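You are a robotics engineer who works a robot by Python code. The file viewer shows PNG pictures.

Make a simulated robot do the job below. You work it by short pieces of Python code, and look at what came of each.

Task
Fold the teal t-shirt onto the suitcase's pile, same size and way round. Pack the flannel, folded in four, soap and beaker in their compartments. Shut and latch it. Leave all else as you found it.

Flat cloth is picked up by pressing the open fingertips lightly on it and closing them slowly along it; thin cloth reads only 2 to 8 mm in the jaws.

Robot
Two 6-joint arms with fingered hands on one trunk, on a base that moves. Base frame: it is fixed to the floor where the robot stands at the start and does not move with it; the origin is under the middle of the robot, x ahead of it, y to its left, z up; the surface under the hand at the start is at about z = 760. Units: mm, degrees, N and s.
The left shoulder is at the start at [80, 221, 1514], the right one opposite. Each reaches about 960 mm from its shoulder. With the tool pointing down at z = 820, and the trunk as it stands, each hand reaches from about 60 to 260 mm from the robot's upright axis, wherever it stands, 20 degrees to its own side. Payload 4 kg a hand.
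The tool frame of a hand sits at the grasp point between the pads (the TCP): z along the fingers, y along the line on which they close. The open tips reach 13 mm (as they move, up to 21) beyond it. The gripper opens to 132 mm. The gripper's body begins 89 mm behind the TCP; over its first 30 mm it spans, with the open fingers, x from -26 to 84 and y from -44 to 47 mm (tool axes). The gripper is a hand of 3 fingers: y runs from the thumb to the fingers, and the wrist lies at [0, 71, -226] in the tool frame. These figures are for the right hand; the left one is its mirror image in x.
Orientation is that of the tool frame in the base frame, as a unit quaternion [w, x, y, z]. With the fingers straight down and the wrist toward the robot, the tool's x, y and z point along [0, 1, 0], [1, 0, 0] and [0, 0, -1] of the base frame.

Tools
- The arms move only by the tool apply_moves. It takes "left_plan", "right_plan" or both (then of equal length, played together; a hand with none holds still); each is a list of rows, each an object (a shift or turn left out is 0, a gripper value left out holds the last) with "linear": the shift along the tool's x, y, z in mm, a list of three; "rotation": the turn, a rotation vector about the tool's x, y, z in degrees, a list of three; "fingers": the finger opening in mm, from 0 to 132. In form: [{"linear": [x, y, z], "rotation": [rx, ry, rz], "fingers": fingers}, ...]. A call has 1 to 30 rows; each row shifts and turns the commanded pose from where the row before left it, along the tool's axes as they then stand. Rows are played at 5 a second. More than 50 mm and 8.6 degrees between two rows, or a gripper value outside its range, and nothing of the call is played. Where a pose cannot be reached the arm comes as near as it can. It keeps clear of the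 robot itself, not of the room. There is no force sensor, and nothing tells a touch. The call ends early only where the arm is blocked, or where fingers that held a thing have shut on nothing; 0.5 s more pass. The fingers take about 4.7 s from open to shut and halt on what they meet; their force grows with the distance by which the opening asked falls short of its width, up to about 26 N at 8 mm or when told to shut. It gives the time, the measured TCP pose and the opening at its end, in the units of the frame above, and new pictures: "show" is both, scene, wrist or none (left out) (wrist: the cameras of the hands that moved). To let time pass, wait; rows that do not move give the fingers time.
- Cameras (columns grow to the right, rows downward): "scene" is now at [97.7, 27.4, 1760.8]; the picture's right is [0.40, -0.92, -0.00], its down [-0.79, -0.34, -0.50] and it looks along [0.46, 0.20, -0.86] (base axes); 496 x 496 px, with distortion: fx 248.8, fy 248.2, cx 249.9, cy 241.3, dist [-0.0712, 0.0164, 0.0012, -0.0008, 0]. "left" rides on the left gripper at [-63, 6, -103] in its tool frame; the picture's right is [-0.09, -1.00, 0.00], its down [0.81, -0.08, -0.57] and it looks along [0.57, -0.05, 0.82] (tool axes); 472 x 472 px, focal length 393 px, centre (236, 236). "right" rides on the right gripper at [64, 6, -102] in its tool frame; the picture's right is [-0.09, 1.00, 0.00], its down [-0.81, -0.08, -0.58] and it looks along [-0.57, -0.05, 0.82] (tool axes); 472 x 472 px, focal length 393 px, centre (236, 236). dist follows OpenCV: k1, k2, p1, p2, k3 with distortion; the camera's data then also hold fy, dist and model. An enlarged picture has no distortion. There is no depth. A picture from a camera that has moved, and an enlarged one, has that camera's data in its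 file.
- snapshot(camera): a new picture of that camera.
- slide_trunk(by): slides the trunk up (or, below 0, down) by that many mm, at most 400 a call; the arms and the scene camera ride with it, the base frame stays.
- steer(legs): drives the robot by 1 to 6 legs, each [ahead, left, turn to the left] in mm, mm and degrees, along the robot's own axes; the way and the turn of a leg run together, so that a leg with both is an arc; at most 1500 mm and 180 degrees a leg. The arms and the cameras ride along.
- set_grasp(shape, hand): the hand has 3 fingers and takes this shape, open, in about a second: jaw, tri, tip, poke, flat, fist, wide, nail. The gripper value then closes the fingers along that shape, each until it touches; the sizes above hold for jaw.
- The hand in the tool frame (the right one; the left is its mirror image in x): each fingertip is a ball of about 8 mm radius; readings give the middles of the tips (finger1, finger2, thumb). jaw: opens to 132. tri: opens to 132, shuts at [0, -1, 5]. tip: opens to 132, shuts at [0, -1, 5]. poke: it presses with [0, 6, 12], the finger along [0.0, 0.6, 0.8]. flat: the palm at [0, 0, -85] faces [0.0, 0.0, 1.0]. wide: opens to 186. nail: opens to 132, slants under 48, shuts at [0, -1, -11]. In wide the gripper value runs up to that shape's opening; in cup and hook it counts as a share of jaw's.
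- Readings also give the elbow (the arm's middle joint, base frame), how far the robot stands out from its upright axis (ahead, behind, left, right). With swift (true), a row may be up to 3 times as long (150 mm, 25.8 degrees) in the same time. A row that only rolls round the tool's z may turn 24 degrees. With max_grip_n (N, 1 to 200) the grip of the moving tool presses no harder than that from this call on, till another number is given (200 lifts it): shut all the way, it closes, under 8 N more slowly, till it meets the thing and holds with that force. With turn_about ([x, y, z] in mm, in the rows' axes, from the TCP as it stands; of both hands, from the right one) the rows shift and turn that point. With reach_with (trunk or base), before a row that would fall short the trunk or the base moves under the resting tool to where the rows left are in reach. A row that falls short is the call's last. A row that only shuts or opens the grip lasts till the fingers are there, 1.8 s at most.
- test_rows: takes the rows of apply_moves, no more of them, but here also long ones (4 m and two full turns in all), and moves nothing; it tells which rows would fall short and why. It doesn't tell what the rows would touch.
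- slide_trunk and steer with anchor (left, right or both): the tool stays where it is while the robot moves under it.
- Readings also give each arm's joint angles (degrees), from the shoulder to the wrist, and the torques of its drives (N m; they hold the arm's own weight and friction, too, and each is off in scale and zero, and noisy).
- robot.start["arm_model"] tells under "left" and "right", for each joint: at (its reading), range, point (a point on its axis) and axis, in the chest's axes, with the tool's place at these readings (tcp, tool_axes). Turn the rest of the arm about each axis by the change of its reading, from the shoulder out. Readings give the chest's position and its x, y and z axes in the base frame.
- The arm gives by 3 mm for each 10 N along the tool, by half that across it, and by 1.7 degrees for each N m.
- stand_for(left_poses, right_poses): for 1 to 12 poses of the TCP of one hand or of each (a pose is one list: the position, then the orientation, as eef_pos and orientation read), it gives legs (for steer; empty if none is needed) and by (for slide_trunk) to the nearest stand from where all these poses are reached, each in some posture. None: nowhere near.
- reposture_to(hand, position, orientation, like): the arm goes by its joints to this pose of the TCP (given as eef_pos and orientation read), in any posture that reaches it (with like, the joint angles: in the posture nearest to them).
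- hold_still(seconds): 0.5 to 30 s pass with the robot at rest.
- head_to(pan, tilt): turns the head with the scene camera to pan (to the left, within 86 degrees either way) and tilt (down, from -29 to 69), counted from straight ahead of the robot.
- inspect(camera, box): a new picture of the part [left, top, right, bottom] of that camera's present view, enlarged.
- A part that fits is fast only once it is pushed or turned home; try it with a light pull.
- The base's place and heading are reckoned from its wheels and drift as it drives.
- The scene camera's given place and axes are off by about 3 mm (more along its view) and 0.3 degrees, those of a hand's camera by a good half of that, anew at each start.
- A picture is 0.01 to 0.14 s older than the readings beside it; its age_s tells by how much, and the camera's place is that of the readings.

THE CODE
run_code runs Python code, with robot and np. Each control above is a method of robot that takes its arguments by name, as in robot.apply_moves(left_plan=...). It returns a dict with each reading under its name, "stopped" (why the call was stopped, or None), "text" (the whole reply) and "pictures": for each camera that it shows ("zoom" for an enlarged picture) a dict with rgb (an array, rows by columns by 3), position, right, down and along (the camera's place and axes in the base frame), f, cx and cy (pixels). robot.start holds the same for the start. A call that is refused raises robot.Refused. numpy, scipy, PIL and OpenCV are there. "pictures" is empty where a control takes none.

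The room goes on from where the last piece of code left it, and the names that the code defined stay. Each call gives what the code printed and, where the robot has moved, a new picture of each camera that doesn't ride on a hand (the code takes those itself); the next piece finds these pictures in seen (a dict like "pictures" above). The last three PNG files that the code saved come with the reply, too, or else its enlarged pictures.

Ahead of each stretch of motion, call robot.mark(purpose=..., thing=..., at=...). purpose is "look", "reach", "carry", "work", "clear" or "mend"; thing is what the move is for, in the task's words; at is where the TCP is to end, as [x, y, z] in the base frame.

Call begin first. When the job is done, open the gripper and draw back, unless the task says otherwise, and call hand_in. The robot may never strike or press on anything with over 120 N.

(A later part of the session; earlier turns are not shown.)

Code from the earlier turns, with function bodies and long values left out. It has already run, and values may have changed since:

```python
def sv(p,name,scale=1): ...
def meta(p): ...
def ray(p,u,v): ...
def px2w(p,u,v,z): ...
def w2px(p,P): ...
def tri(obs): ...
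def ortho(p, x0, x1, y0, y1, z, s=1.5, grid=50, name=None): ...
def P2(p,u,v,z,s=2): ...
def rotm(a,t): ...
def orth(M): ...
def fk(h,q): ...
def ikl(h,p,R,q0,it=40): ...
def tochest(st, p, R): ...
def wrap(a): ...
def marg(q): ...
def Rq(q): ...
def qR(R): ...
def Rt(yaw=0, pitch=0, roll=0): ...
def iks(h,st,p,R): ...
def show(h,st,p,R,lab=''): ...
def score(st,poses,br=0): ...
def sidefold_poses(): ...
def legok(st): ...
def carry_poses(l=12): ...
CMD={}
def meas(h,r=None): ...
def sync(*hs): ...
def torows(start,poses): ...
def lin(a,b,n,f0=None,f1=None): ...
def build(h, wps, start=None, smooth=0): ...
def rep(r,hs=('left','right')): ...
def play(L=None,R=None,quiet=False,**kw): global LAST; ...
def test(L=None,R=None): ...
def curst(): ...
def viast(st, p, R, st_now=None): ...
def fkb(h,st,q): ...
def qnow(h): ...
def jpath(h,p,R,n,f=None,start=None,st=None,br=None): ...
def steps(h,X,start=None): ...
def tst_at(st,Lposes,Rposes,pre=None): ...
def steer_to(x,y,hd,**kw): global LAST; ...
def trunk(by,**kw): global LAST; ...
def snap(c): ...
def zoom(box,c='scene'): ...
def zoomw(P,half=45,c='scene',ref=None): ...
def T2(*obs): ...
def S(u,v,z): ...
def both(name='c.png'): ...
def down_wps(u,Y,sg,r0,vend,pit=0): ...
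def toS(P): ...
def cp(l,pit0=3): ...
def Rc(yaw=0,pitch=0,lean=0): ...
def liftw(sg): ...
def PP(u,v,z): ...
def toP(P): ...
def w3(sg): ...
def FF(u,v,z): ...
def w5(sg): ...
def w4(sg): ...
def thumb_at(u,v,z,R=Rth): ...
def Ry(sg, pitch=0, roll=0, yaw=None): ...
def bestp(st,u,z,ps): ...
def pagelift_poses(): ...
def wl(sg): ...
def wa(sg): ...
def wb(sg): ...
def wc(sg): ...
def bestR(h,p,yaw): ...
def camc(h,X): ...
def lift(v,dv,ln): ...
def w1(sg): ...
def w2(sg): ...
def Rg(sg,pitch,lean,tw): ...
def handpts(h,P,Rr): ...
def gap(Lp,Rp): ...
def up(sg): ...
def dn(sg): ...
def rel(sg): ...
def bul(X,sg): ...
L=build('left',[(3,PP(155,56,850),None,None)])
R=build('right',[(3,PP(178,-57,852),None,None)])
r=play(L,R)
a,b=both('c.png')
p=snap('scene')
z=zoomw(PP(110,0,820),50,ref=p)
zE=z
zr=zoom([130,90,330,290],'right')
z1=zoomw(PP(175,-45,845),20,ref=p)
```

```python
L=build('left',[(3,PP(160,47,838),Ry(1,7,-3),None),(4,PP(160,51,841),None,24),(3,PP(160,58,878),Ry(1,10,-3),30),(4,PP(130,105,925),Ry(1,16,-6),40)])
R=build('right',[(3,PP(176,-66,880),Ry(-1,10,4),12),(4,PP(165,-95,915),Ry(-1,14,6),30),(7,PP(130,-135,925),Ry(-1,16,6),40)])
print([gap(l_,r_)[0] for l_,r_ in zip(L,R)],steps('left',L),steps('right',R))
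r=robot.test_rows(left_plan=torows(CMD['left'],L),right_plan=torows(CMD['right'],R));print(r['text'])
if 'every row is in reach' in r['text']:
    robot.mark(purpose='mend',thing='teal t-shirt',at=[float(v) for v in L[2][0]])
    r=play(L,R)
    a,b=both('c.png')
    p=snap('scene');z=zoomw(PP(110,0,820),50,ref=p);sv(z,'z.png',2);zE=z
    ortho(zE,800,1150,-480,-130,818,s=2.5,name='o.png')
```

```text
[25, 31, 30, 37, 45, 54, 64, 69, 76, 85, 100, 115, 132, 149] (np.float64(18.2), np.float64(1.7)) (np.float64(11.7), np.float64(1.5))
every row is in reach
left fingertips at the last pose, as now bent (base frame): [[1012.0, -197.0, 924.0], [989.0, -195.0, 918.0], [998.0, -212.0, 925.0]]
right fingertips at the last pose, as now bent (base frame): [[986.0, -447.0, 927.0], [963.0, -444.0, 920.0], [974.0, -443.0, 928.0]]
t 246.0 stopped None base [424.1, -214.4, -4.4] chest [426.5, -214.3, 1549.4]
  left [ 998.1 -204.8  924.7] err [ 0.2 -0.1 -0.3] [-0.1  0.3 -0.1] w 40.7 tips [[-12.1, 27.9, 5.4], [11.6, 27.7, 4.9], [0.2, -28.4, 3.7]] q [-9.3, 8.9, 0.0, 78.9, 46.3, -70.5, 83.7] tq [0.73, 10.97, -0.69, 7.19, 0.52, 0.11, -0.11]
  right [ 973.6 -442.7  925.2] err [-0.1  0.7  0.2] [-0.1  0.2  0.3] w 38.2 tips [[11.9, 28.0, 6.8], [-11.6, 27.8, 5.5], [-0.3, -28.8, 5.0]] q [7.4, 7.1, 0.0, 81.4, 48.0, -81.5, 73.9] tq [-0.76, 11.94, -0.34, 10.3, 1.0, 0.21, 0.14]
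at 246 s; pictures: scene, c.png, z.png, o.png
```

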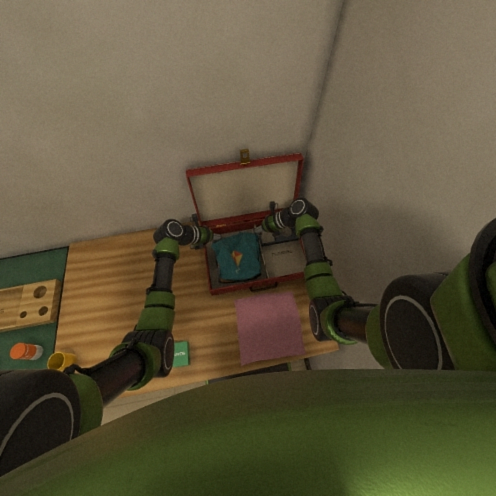

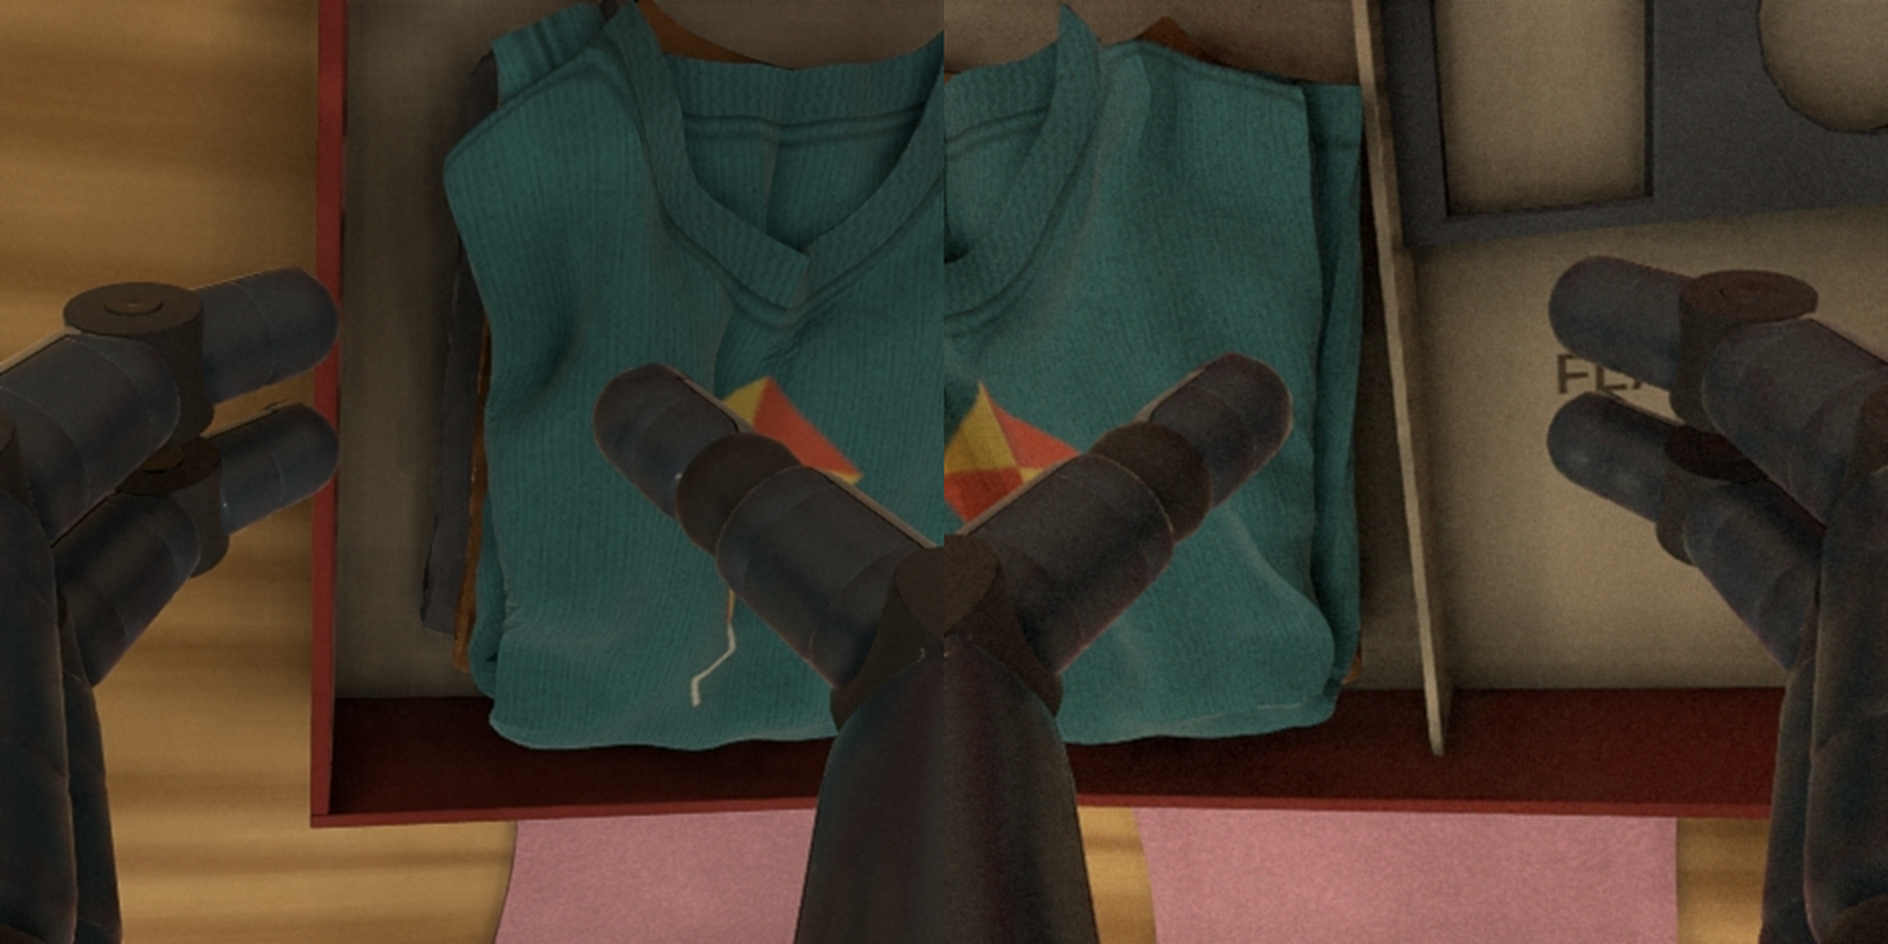

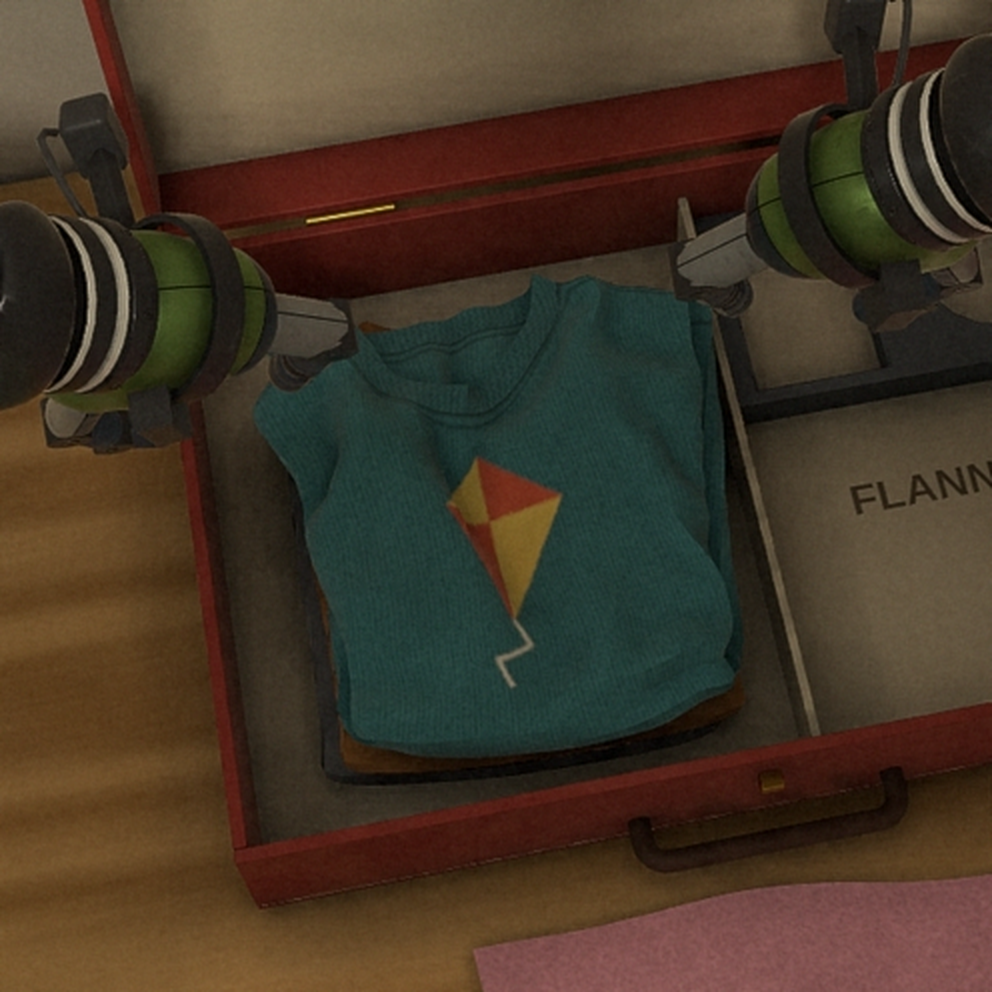

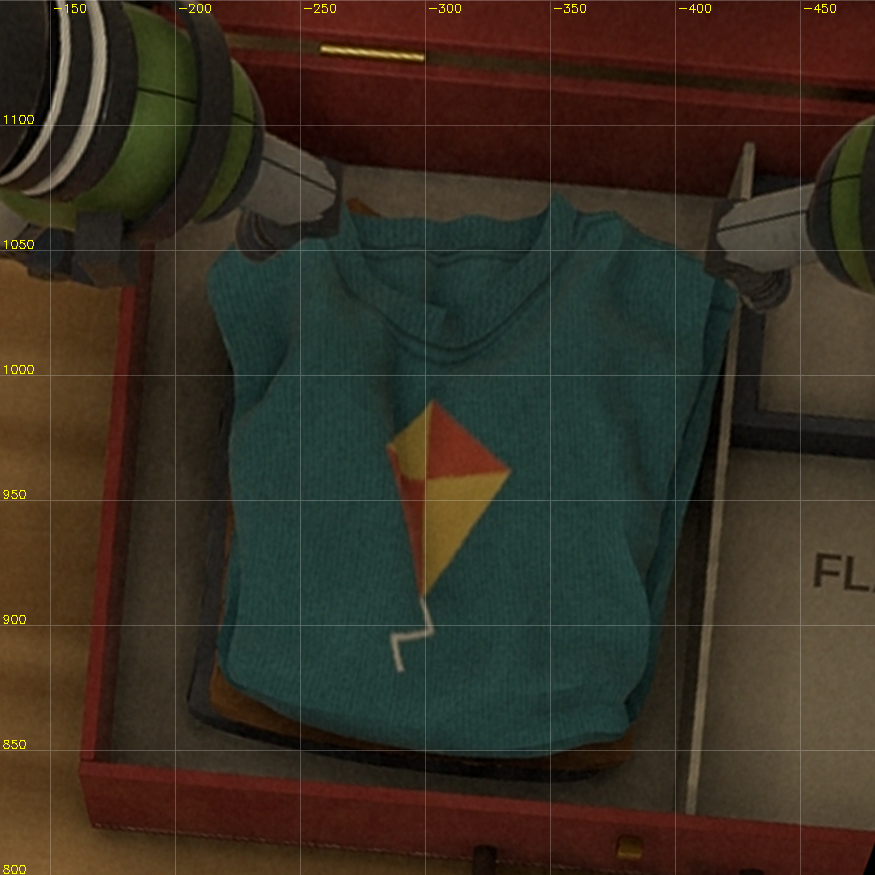

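```python
for lab,A,cam,B in [('collarR tip',(533,276),b,(1063-944,5)),('kite top',(477,459),b,(981-944,382)),('kite top',(477,459),a,(768,377)),('kite R',(562,495),a,(862,477)),('string',(513,686),a,(696,704)),('string2',(532,645),a,(733,646)),('neck',(466,386),a,(809,258)),('shL',(253,410),a,(445,165)),('shR bump',(583,277),b,(1140-944,42)),('nearL',(352,738),a,(492,715)),('nearR',(733,688),b,(1330-944,715))]:
    X,e=T2((zE,*A),(cam,*B));print(lab,toP(X),X[2],e)
print('hemR',[toP(P2(b,1360-944,88,z_)).tolist() for z_ in(803,810)],'shR',[toP(P2(b,1302-944,88,z_)).tolist() for z_ in(812,820)])
print('hemR mid',toP(P2(b,1362-944,330,805)),toP(P2(b,1358-944,620,805)),'divider',toP(P2(b,1365-944,90,810)),toP(P2(b,1430-944,745,810)))
print('hemL',toP(P2(a,493,40,806)),'L mid',toP(P2(a,490,350,818)),toP(P2(a,475,650,810)),'dark',toP(P2(a,422,610,783)),toP(P2(a,472,70,783)),'wall',toP(P2(a,343,170,830)))
```

```text
collarR tip [220.5 -34.1] 815.3 0.8
kite top [124.7   6.5] 831.4 0.6
kite top [123.3   6.5] 833.4 0.3
kite R [ 96.5 -26.5] 839.3 0.5
string [15.6  8.7] 836.8 0.7
string2 [34.1 -2.5] 831.7 0.4
neck [156.6   5.7] 839.2 0.1
shL [171.4 101.1] 821.8 1.5
shR bump [209.  -56.6] 824.4 1.6
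nearL [ 8.1 76.1] 831.9 1.6
nearR [  3.2 -81.9] 822.8 1.1
hemR [[194.7, -108.8], [193.8, -110.1]] shR [[195.2, -94.8], [194.1, -96.8]]
hemR mid [ 128.8 -102.5] [ 29.4 -90.2] divider [ 193.2 -111.4] [ -18.4 -112.1]
hemL [203.9  89.8] L mid [123.   84.7] [18.5 78.5] dark [18.5 94.7] [199.3  92. ] wall [167.4 127.7]
at 246 s; pictures: none, as the robot has not moved
```

```python
L=build('left',[(6,PP(166,80,856),Ry(1,7,-2),4),(3,PP(168,79,832),None,4),(4,PP(168,55,833),None,4),(3,PP(166,55,880),Ry(1,10,-2),None),(4,PP(110,105,925),Ry(1,16,-6),30)])
print(steps('left',L))
r=robot.test_rows(left_plan=torows(CMD['left'],L));print(r['text'])
if 'every row is in reach' in r['text']:
    robot.mark(purpose='mend',thing='teal t-shirt',at=[float(v) for v in L[12][0]])
    r=play(L,None)
    a,b=both('c.png')
    p=snap('scene');z=zoomw(PP(110,0,820),50,ref=p);sv(z,'z.png',2);zF=z
    ortho(zF,800,1150,-480,-130,818,s=2.5,name='o.png')
```

```text
(np.float64(21.9), np.float64(1.8))
every row is in reach
left fingertips at the last pose, as now bent (base frame): [[994.0, -176.0, 920.0], [971.0, -174.0, 913.0], [977.0, -231.0, 924.0]]
t 250.6 stopped None base [424.1, -214.4, -4.4] chest [426.4, -214.2, 1549.4]
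  left [ 978.1 -202.4  924.8] err [ 0.1  0.3 -0.2] [ 0.   0.1 -0.2] w 28.9 tips [[-12.5, 23.3, 4.5], [12.0, 23.1, 5.6], [-0.1, -24.3, 3.8]] q [-9.7, 5.7, 0.0, 83.0, 45.9, -70.7, 84.6] tq [0.78, 9.54, -0.78, 7.3, 0.55, 0.04, -0.11]
at 251 s; pictures: scene, c.png, z.png, o.png
```

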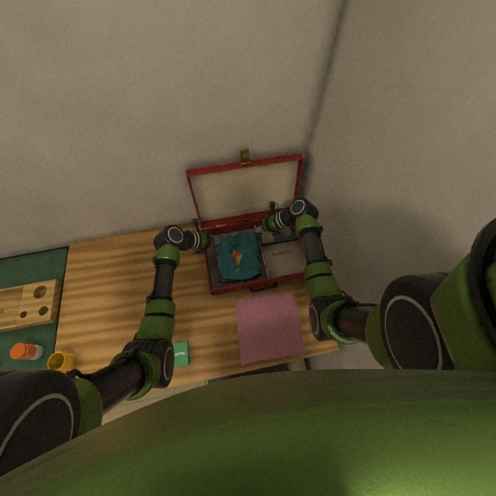

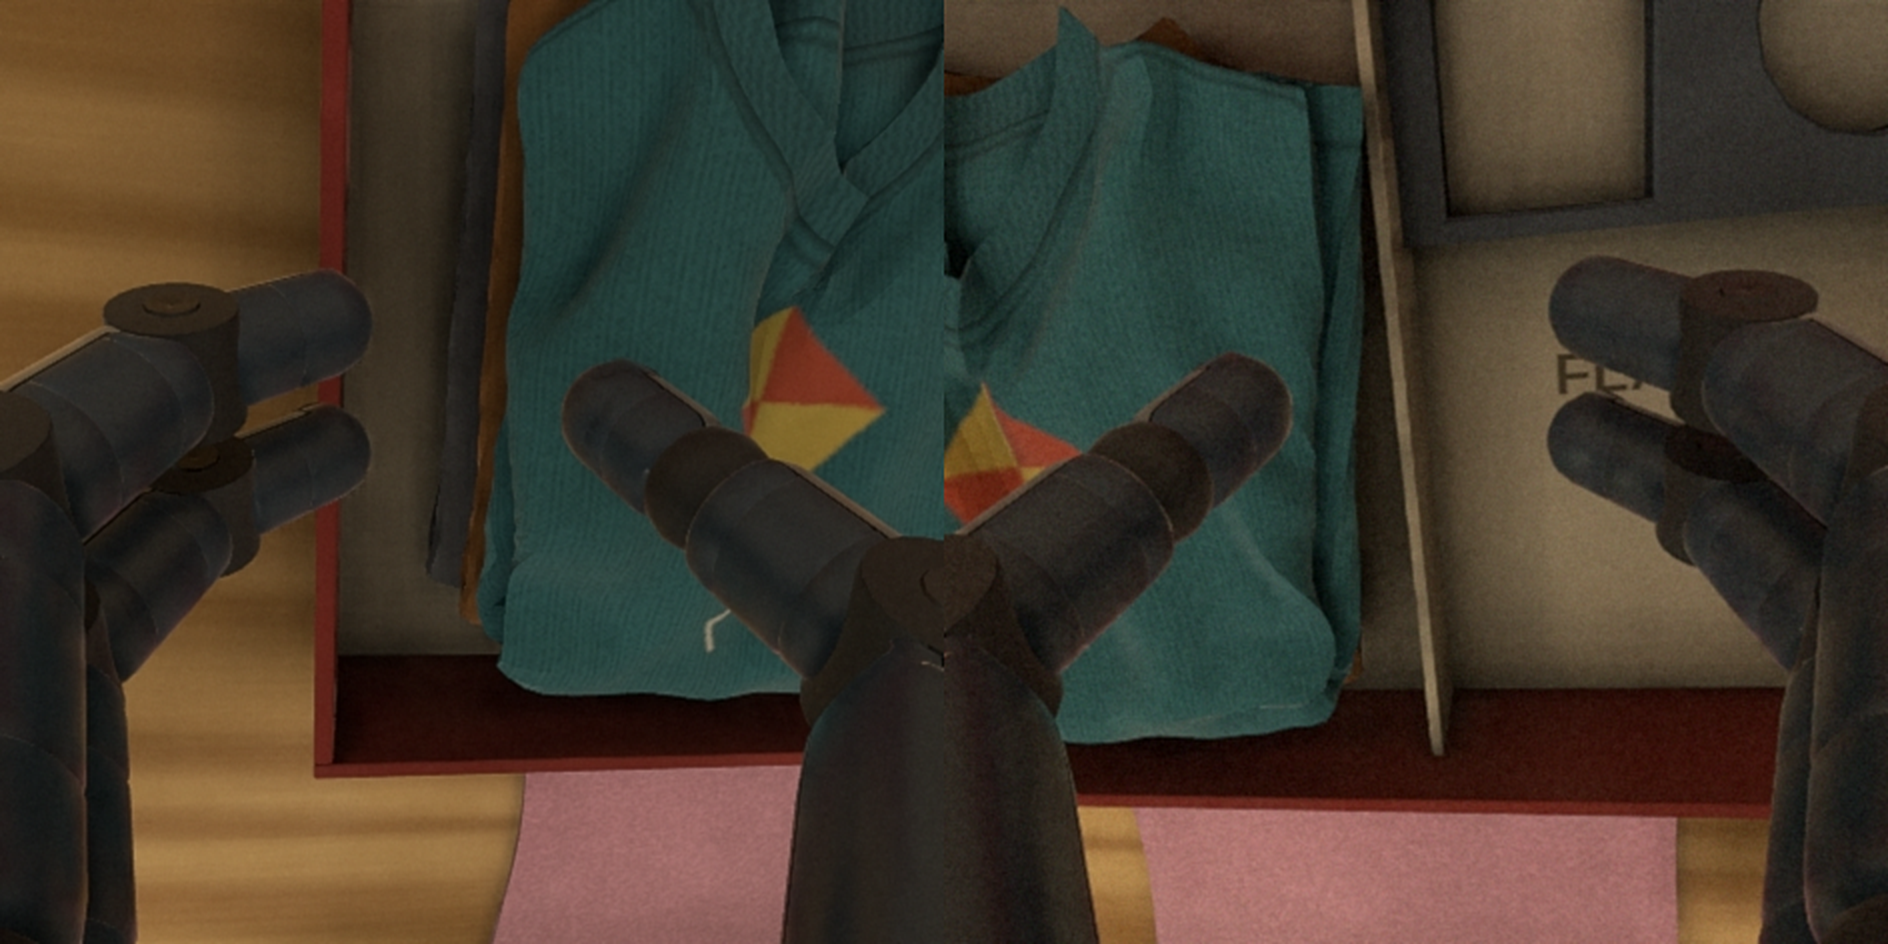

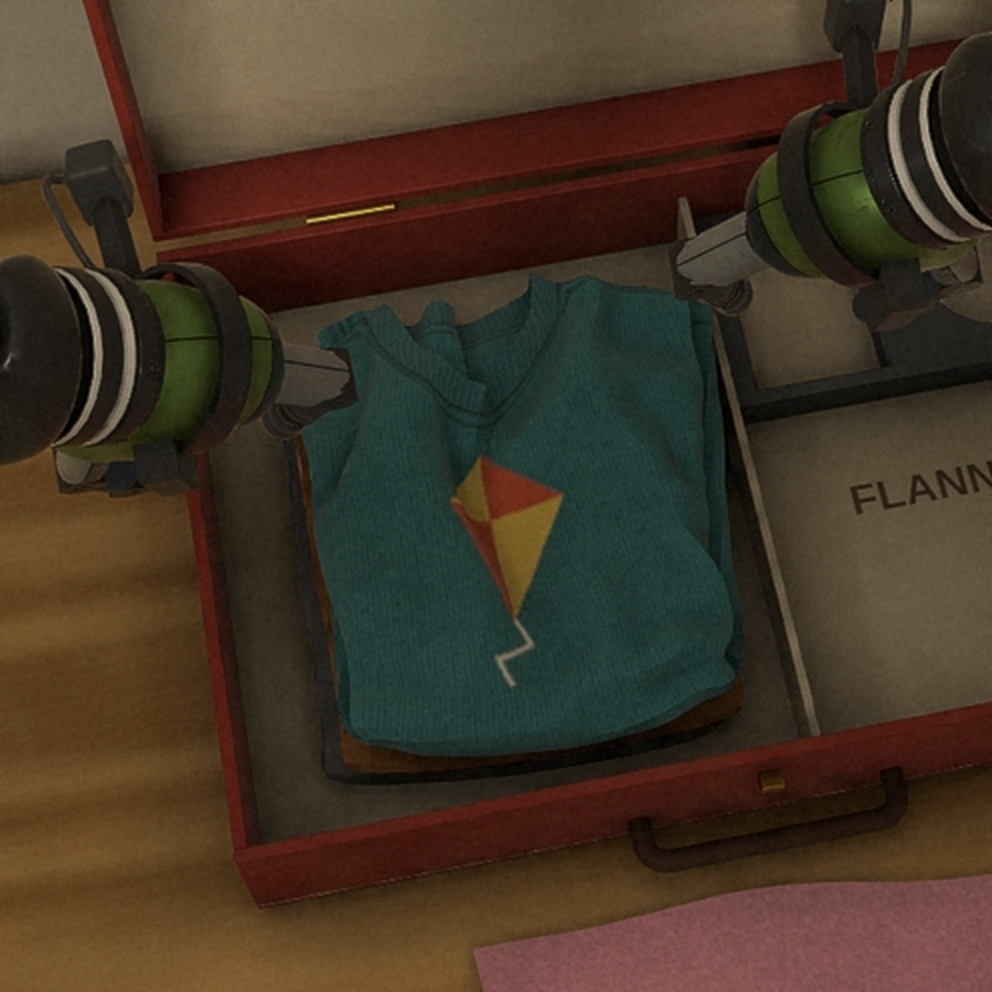

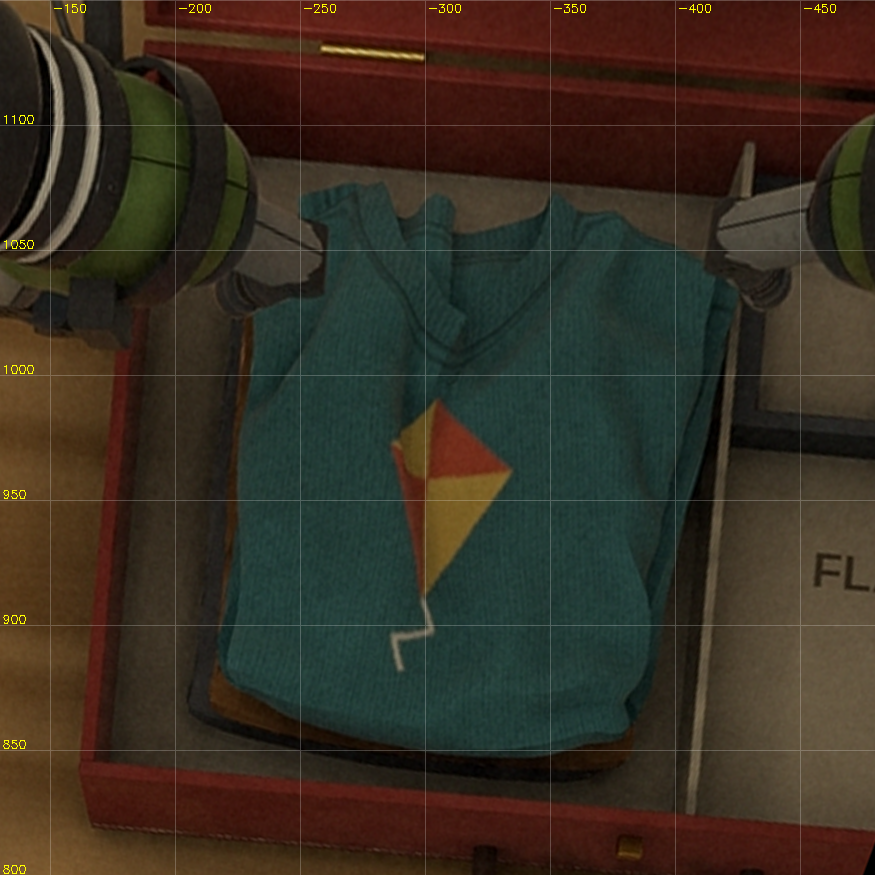

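```python
for lab,A,cam,B in [('kite top',(482,456),a,(795,307)),('kite R',(563,494),a,(887,411)),('neck',(489,386),a,(871,199)),('string',(513,686),a,(711,651))]:
    X,e=T2((zF,*A),(cam,*B));print(lab,toP(X),X[2],e)
print('L',toP(P2(a,519,90,818)),toP(P2(a,480,600,812)))
zf=zoomw([660,-355,762],55,ref=p);sv(zf,'z.png',2)
ortho(zf,500,830,-520,-190,762,s=2.5,name='o.png');
```

```text
kite top [123.5   4.4] 834.7 0.6
kite R [ 96.7 -27.1] 840.0 0.1
neck [152.3  -4.1] 843.9 0.1
string [15.6  8.6] 836.9 0.4
L [171.2  84.3] [18.9 79.8]
at 251 s; pictures: z.png, o.png
```

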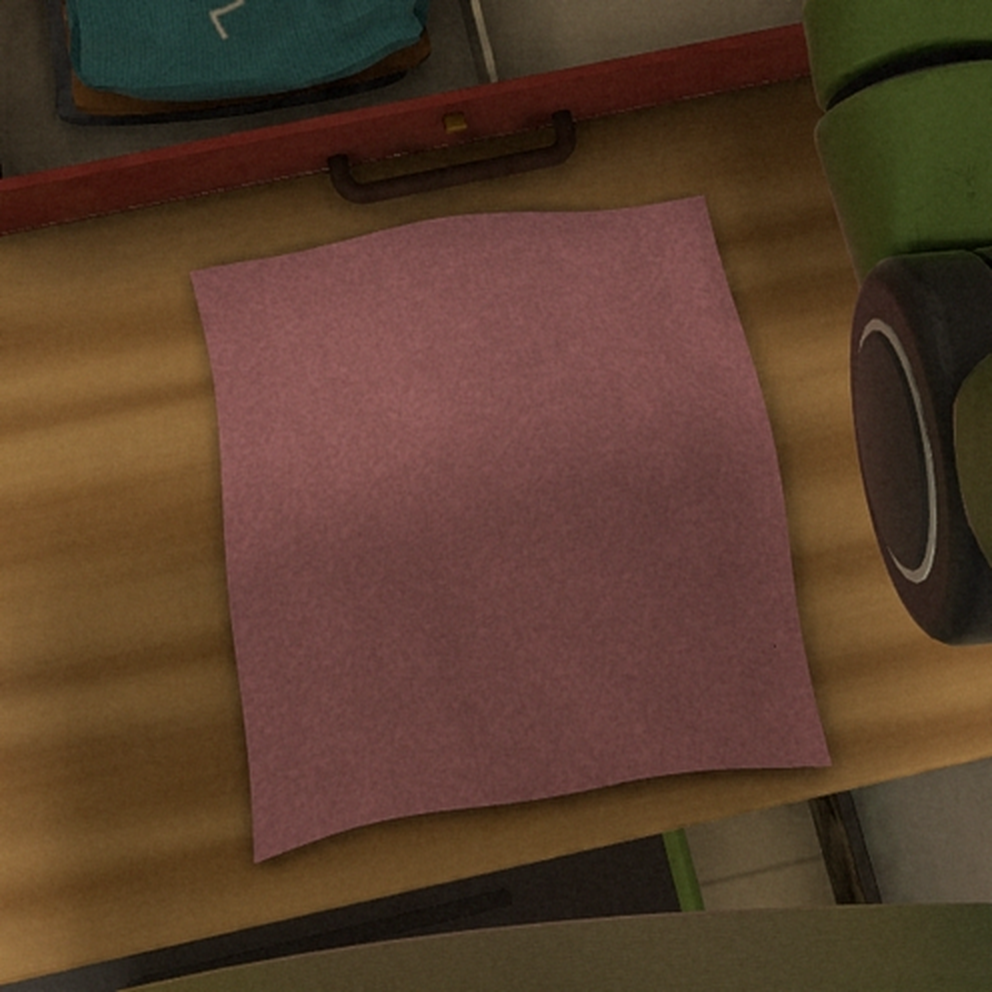

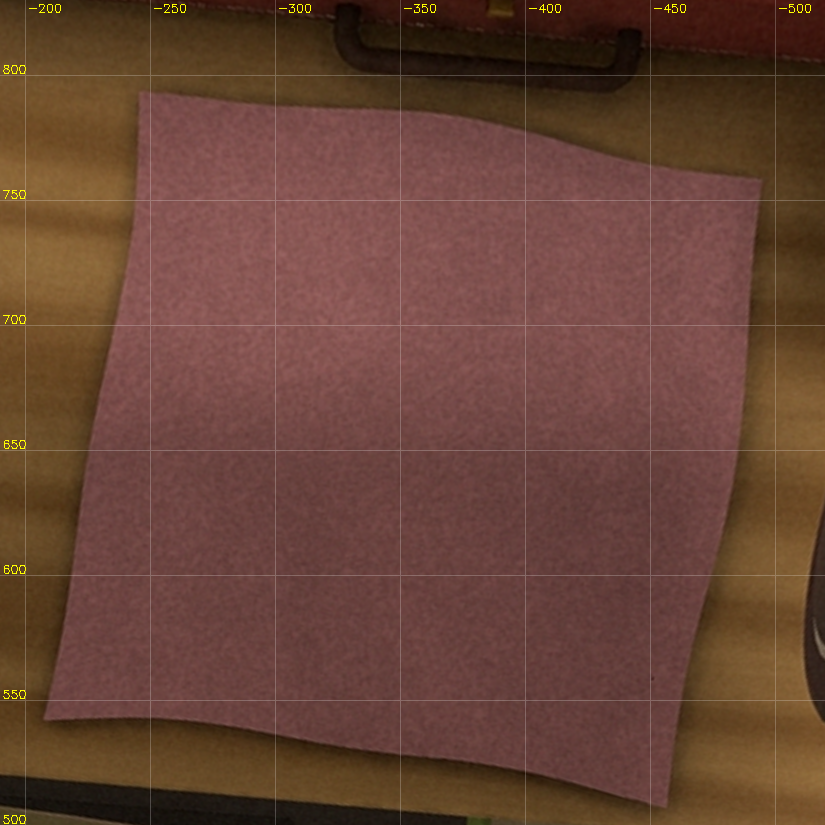

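```python
FC=np.array([650.2,-351.1]);FA=-8.3;FV=101
st=curst()
def withf(X,f1,f0): return [(a_,b_,f0+(f1-f0)*min(1,(i+1)/6)) for i,(a_,b_,_) in enumerate(X)]
L=withf(jpath('left',FF(12,FV+4,850),Rc(FA,14,0),14),36,30);L+=build('left',[(4,FF(0,FV,792),Rc(FA,3,0),None)],start=L[-1][:2])
R=withf(jpath('right',FF(12,-FV-4,850),Rc(FA,14,0),14),36,40);R+=build('right',[(4,FF(0,-FV,792),Rc(FA,3,0),None)],start=R[-1][:2])
print(steps('left',L),steps('right',R))
for l_,r_ in zip(L,R): print(np.round(l_[0]),np.round(r_[0]),gap(l_,r_)[0],[round(marg(iks(h,st,x[0],x[1])[0])) for h,x in(('left',l_),('right',r_))])
for h,sg in(('left',1),('right',-1)):
    show(h,st,FF(0,sg*FV,773),Rc(FA,1,0),'pinch');show(h,st,FF(85,sg*FV,900),Rc(FA,30,0),'top');show(h,st,FF(-20,sg*FV,785),Rc(FA,28,0),'end')
show('right',st,FF(27,0,775),Ry(-1,0,0,FA),'2nd');show('right',st,FF(27,0,900),Ry(-1,15,0,FA),'2nd up');show('right',st,np.array([900,-570,905.]),Ry(-1,5,0,-5),'2nd touch');show('right',st,np.array([905,-455,795.]),Ry(-1,0,-15,-5),'2nd end')
r=robot.test_rows(left_plan=torows(CMD['left'],L),right_plan=torows(CMD['right'],R));print(r['text'])
```

```text
(np.float64(27.5), np.float64(6.8)) (np.float64(27.0), np.float64(6.7))
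[ 956. -217.  917.] [ 953. -446.  912.] 137 [42, 32]
[ 934. -229.  909.] [ 933. -448.  900.] 127 [40, 30]
[ 911. -240.  902.] [ 912. -450.  890.] 119 [38, 29]
[ 888. -249.  895.] [ 891. -452.  880.] 114 [36, 27]
[ 865. -256.  888.] [ 869. -453.  873.] 93 [34, 26]
[ 843. -262.  882.] [ 846. -454.  866.] 74 [32, 24]
[ 820. -266.  877.] [ 823. -454.  860.] 58 [30, 23]
[ 798. -268.  871.] [ 800. -454.  856.] 45 [28, 21]
[ 776. -268.  867.] [ 776. -454.  852.] 35 [26, 20]
[ 755. -267.  863.] [ 751. -455.  849.] 28 [24, 18]
[ 734. -265.  859.] [ 726. -455.  848.] 25 [22, 17]
[ 714. -261.  855.] [ 700. -455.  847.] 24 [20, 15]
[ 695. -256.  852.] [ 674. -456.  848.] 27 [18, 14]
[ 677. -249.  850.] [ 647. -457.  850.] 34 [15, 12]
[ 674. -249.  836.] [ 644. -455.  836.] 32 [16, 11]
[ 671. -250.  821.] [ 641. -454.  821.] 30 [16, 11]
[ 668. -251.  806.] [ 638. -452.  806.] 28 [16, 10]
[ 665. -251.  792.] [ 636. -451.  792.] 26 [17, 10]
pinch left [-47.  -1.  67.  26. -96.  39.] m 19 alt m 10 elbow [ 546.  -25. 1171.] wrist [ 732. -259.  999.]
top left [-52. -11. 100.   8. -96.  48.] m 19 alt m -8 elbow [ 507.   28. 1170.] wrist [ 699. -255. 1130.]
end left [-68. -14.  83.  11. -75.  60.] m 39 alt m -5 elbow [ 509.   52. 1173.] wrist [ 603. -240. 1017.]
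pinch right [   2.  -18.   83.    1. -104.    2.] m 11 alt m -15 elbow [ 409. -430. 1178.] wrist [ 702. -460. 1000.]
top right [  1. -31. 115.   0. -94.   3.] m 21 alt m -16 elbow [ 334. -423. 1203.] wrist [ 669. -456. 1131.]
end right [ -2. -37.  96.   1. -72.   6.] m 29 alt m -15 elbow [ 297. -431. 1222.] wrist [ 573. -442. 1017.]
2nd right [ -9. -23.  87.  45. -62.  81.] m 43 alt m 29 elbow [ 378. -447. 1186.] wrist [ 667. -425. 1001.]
2nd up right [-15. -39. 116.  41. -57.  87.] m 27 alt m 25 elbow [ 289. -476. 1229.] wrist [ 609. -417. 1118.]
2nd touch right [ 23.   8.  79.  39. -99.  68.] m 16 alt m 16 elbow [ 573. -481. 1180.] wrist [ 874. -638. 1130.]
2nd end right [ -1.  11.  59.  26. -71.  82.] m 44 alt m 10 elbow [ 597. -445. 1184.] wrist [ 904. -465. 1031.]
every row is in reach
left fingertips at the last pose, as now bent (base frame): [[686.0, -266.0, 788.0], [690.0, -242.0, 788.0], [642.0, -247.0, 786.0]]
right fingertips at the last pose, as now bent (base frame): [[666.0, -443.0, 788.0], [663.0, -467.0, 788.0], [608.0, -447.0, 786.0]]
at 251 s; pictures: scene
```

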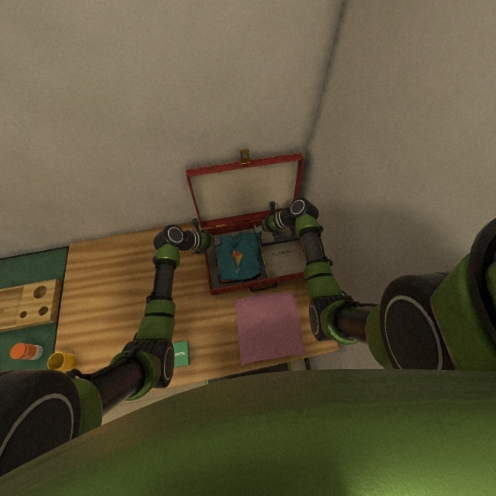

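```python
for lab,P_,pt,ro in (('pinch',FF(27,0,775),0,0),('up',FF(60,0,900),12,0),('over',np.array([800,-470,960.]),20,0),('touch',np.array([897,-566,890.]),8,-8),('end',np.array([907,-465,800.]),2,-15)):
    show('right',st,P_,Ry(1,pt,ro,FA),lab)
def arc(X,hh): 
    n=len(X);return [(a_+np.array([0,0,hh*np.sin(np.pi*(i+1)/n)]),b_,f_) for i,(a_,b_,f_) in enumerate(X)]
L=arc(withf(jpath('left',FF(12,FV+4,850),Rc(FA,14,0),14),36,30),14);L+=build('left',[(4,FF(0,FV,792),Rc(FA,3,0),None)],start=L[-1][:2])
R=arc(withf(jpath('right',FF(12,-FV-4,850),Rc(FA,14,0),14),36,40),26);R+=build('right',[(4,FF(0,-FV,792),Rc(FA,3,0),None)],start=R[-1][:2])
r=robot.test_rows(left_plan=torows(CMD['left'],L),right_plan=torows(CMD['right'],R));print(r['text'])
if 'every row is in reach' in r['text']:
    robot.mark(purpose='reach',thing='flannel',at=[float(v) for v in FF(0,-FV,773)])
    r=play(L,R)
    a,b=both('c.png')
    p=snap('scene');z=zoomw([950,-500,790],42,ref=p);sv(z,'z.png',2);zComp=z
```

```text
pinch right [-42. -13.  80. -27. -97. -40.] m 18 alt m 11 elbow [ 452. -469. 1172.] wrist [ 687. -286. 1000.]
up right [ -45.  -21.  107.  -35. -109.  -42.] m 6 alt m 6 elbow [ 415. -503. 1182.] wrist [ 674. -284. 1120.]
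over right [-16. -21. 115. -44. -92. -66.] m 23 alt m 23 elbow [ 397. -458. 1181.] wrist [ 734. -389. 1172.]
touch right [ -1.   2.  82. -49. -84. -77.] m 31 alt m 31 elbow [ 544. -442. 1173.] wrist [ 881. -461. 1101.]
end right [-18.  20.  39. -51. -87. -52.] m 28 alt m 28 elbow [ 650. -401. 1207.] wrist [ 917. -339.  999.]
every row is in reach
left fingertips at the last pose, as now bent (base frame): [[686.0, -266.0, 788.0], [690.0, -242.0, 788.0], [642.0, -247.0, 787.0]]
right fingertips at the last pose, as now bent (base frame): [[666.0, -443.0, 788.0], [663.0, -467.0, 788.0], [608.0, -447.0, 786.0]]
t 254.8 stopped None base [424.1, -214.4, -4.4] chest [424.2, -214.2, 1549.4]
  left [ 664.7 -250.8  793.1] err [-0.1  0.4  1.1] [ 0.1  0.1 -0.1] w 33.6 tips [[-12.3, 26.3, 4.7], [12.2, 24.7, 6.1], [-0.4, -26.6, 5.3]] q [-47.4, -2.9, 0.0, 73.2, 24.9, -98.1, 41.1] tq [0.71, 5.9, -0.66, 5.68, 0.39, -0.4, -0.1]
  right [ 635.4 -451.2  792.7] err [-0.2 -0.2  0.7] [0.1 0.1 0.2] w 34.4 tips [[12.4, 26.1, 5.4], [-11.8, 26.1, 5.7], [0.4, -28.2, 5.0]] q [0.5, -20.3, 0.0, 88.4, 1.8, -105.1, 2.8] tq [-0.32, 0.8, -0.13, 8.35, 0.27, -0.33, 0.12]
at 255 s; pictures: scene, c.png, z.png
```

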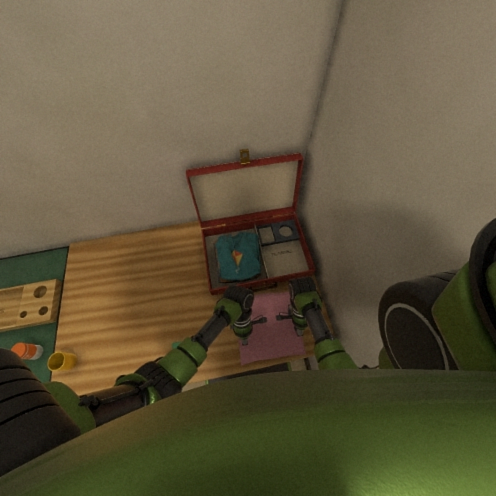

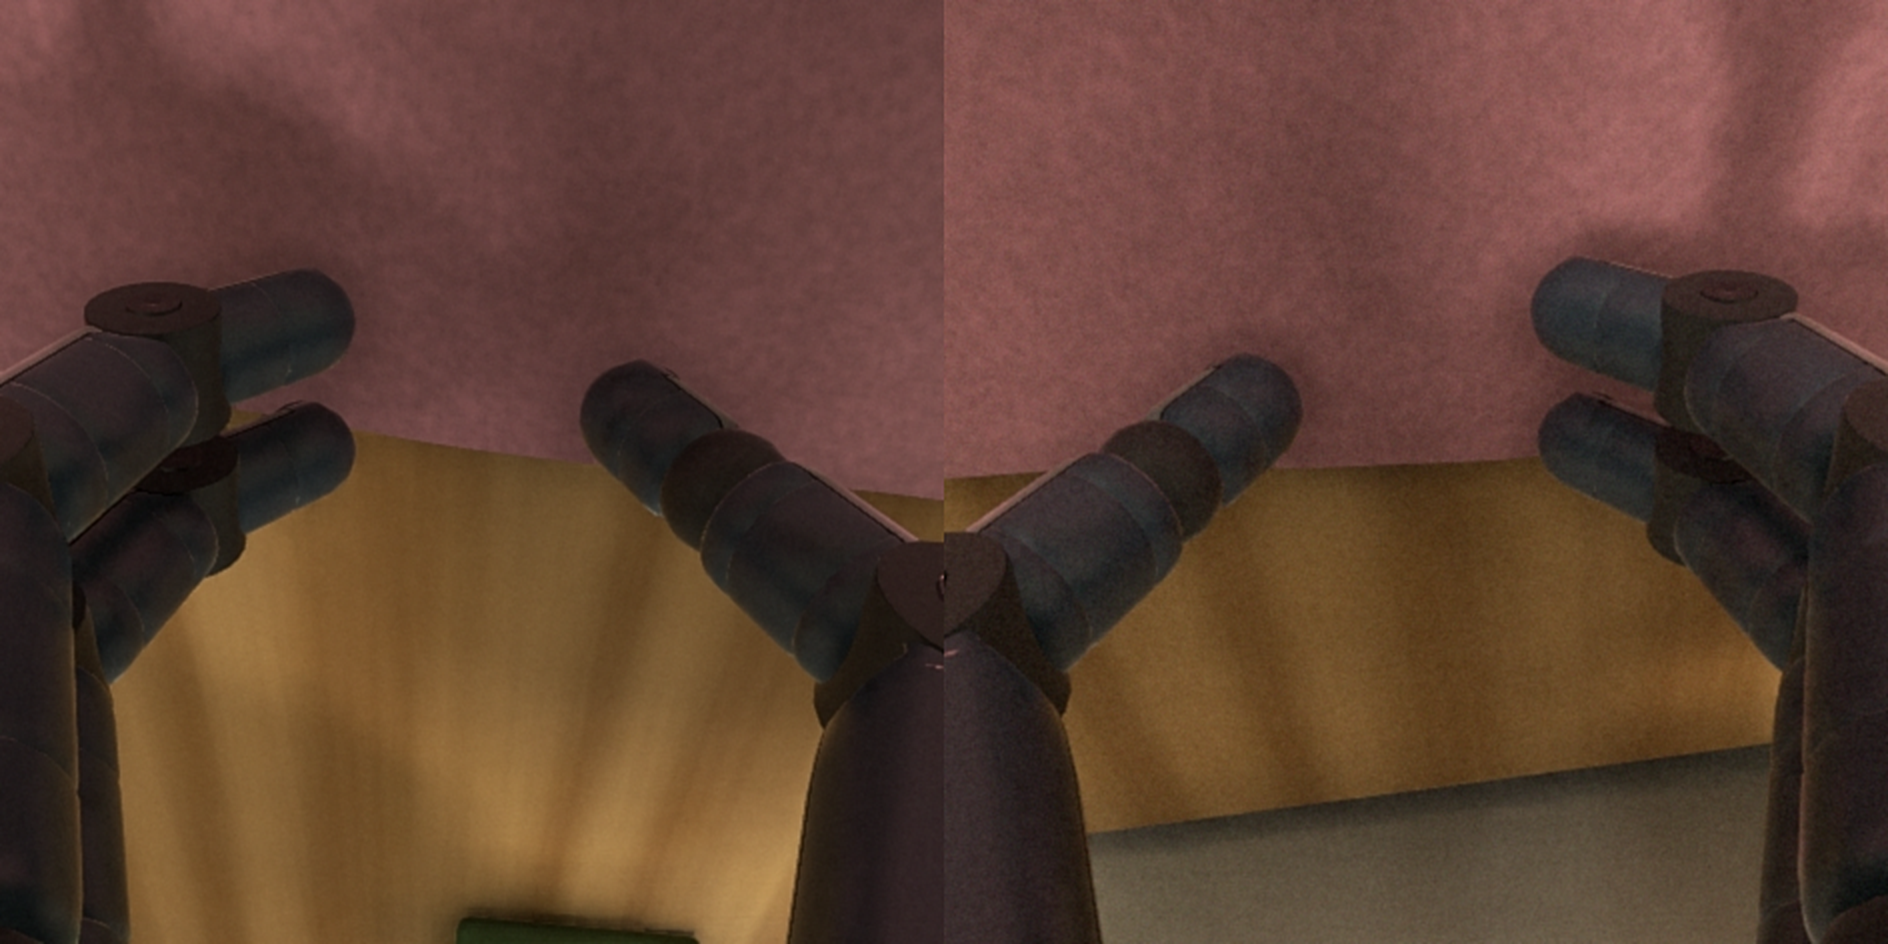

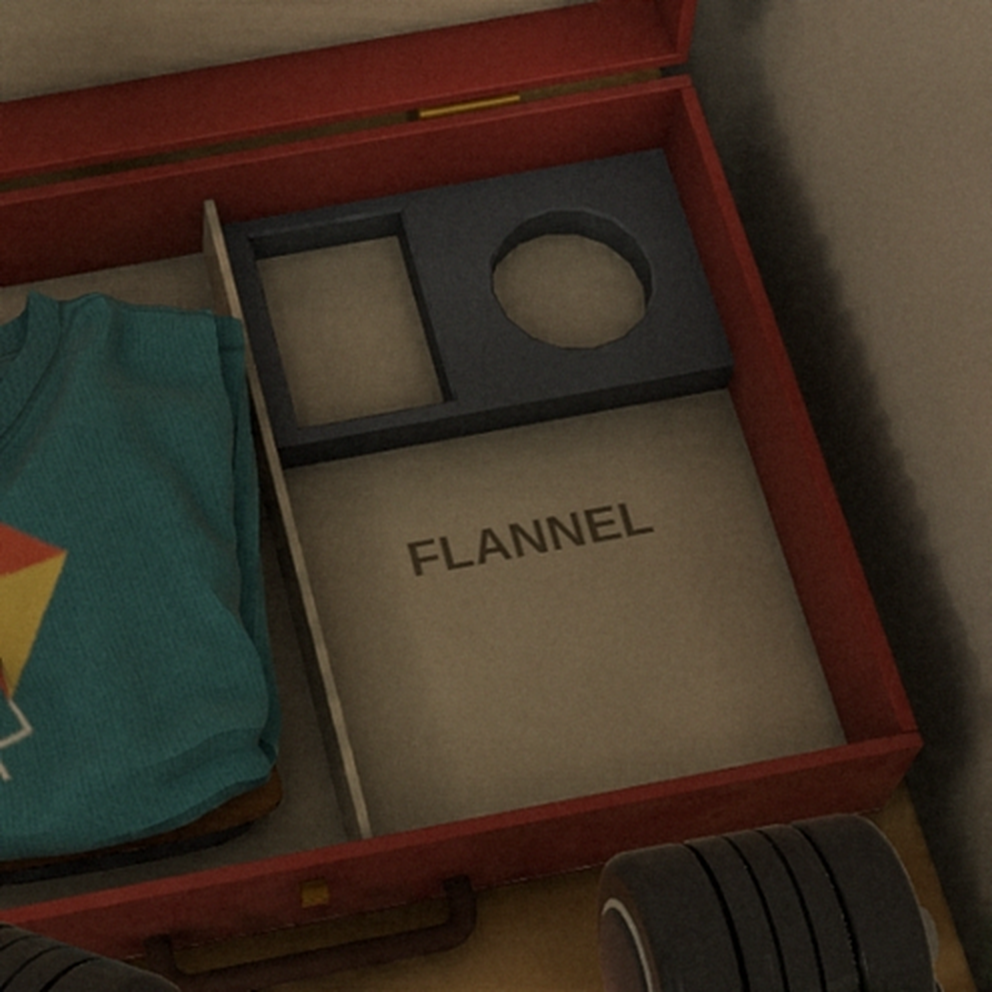

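```python
def pn(sg): return [(2,FF(0,sg*FV,777),Rc(FA,1,0),36),(2,FF(0,sg*FV,772.6),None,36),(8,FF(0,sg*FV,771.6),None,0),(2,None,None,0)]
L=build('left',pn(1));R=build('right',pn(-1))
r=play(L,R)
a,b=both('c.png')
```

```text
t 259.3 stopped None base [424.1, -214.4, -4.4] chest [424.0, -213.9, 1549.4]
  left [ 665.6 -252.3  774.1] err [ 0.8 -1.1  2.5] [-0.2  0.1  0. ] w 11.2 tips [[-11.5, 7.2, 2.1], [11.7, 8.2, 3.3], [0.1, -7.2, -0.5]] q [-46.5, 0.1, 0.0, 65.9, 25.6, -96.1, 38.6] tq [0.94, 3.99, -0.67, 4.44, -0.05, -0.4, -0.02]
  right [ 636.1 -450.8  774.8] err [0.5 0.2 3.2] [-0.1  0.   0.2] w 10.8 tips [[12.1, 7.7, 2.6], [-12.0, 7.2, 2.9], [0.1, -7.2, 1.5]] q [0.5, -17.5, 0.0, 82.5, 1.8, -104.0, 2.8] tq [-0.33, -0.13, -0.03, 6.19, -0.29, -0.2, 0.29]
at 259 s; pictures: scene, c.png
```

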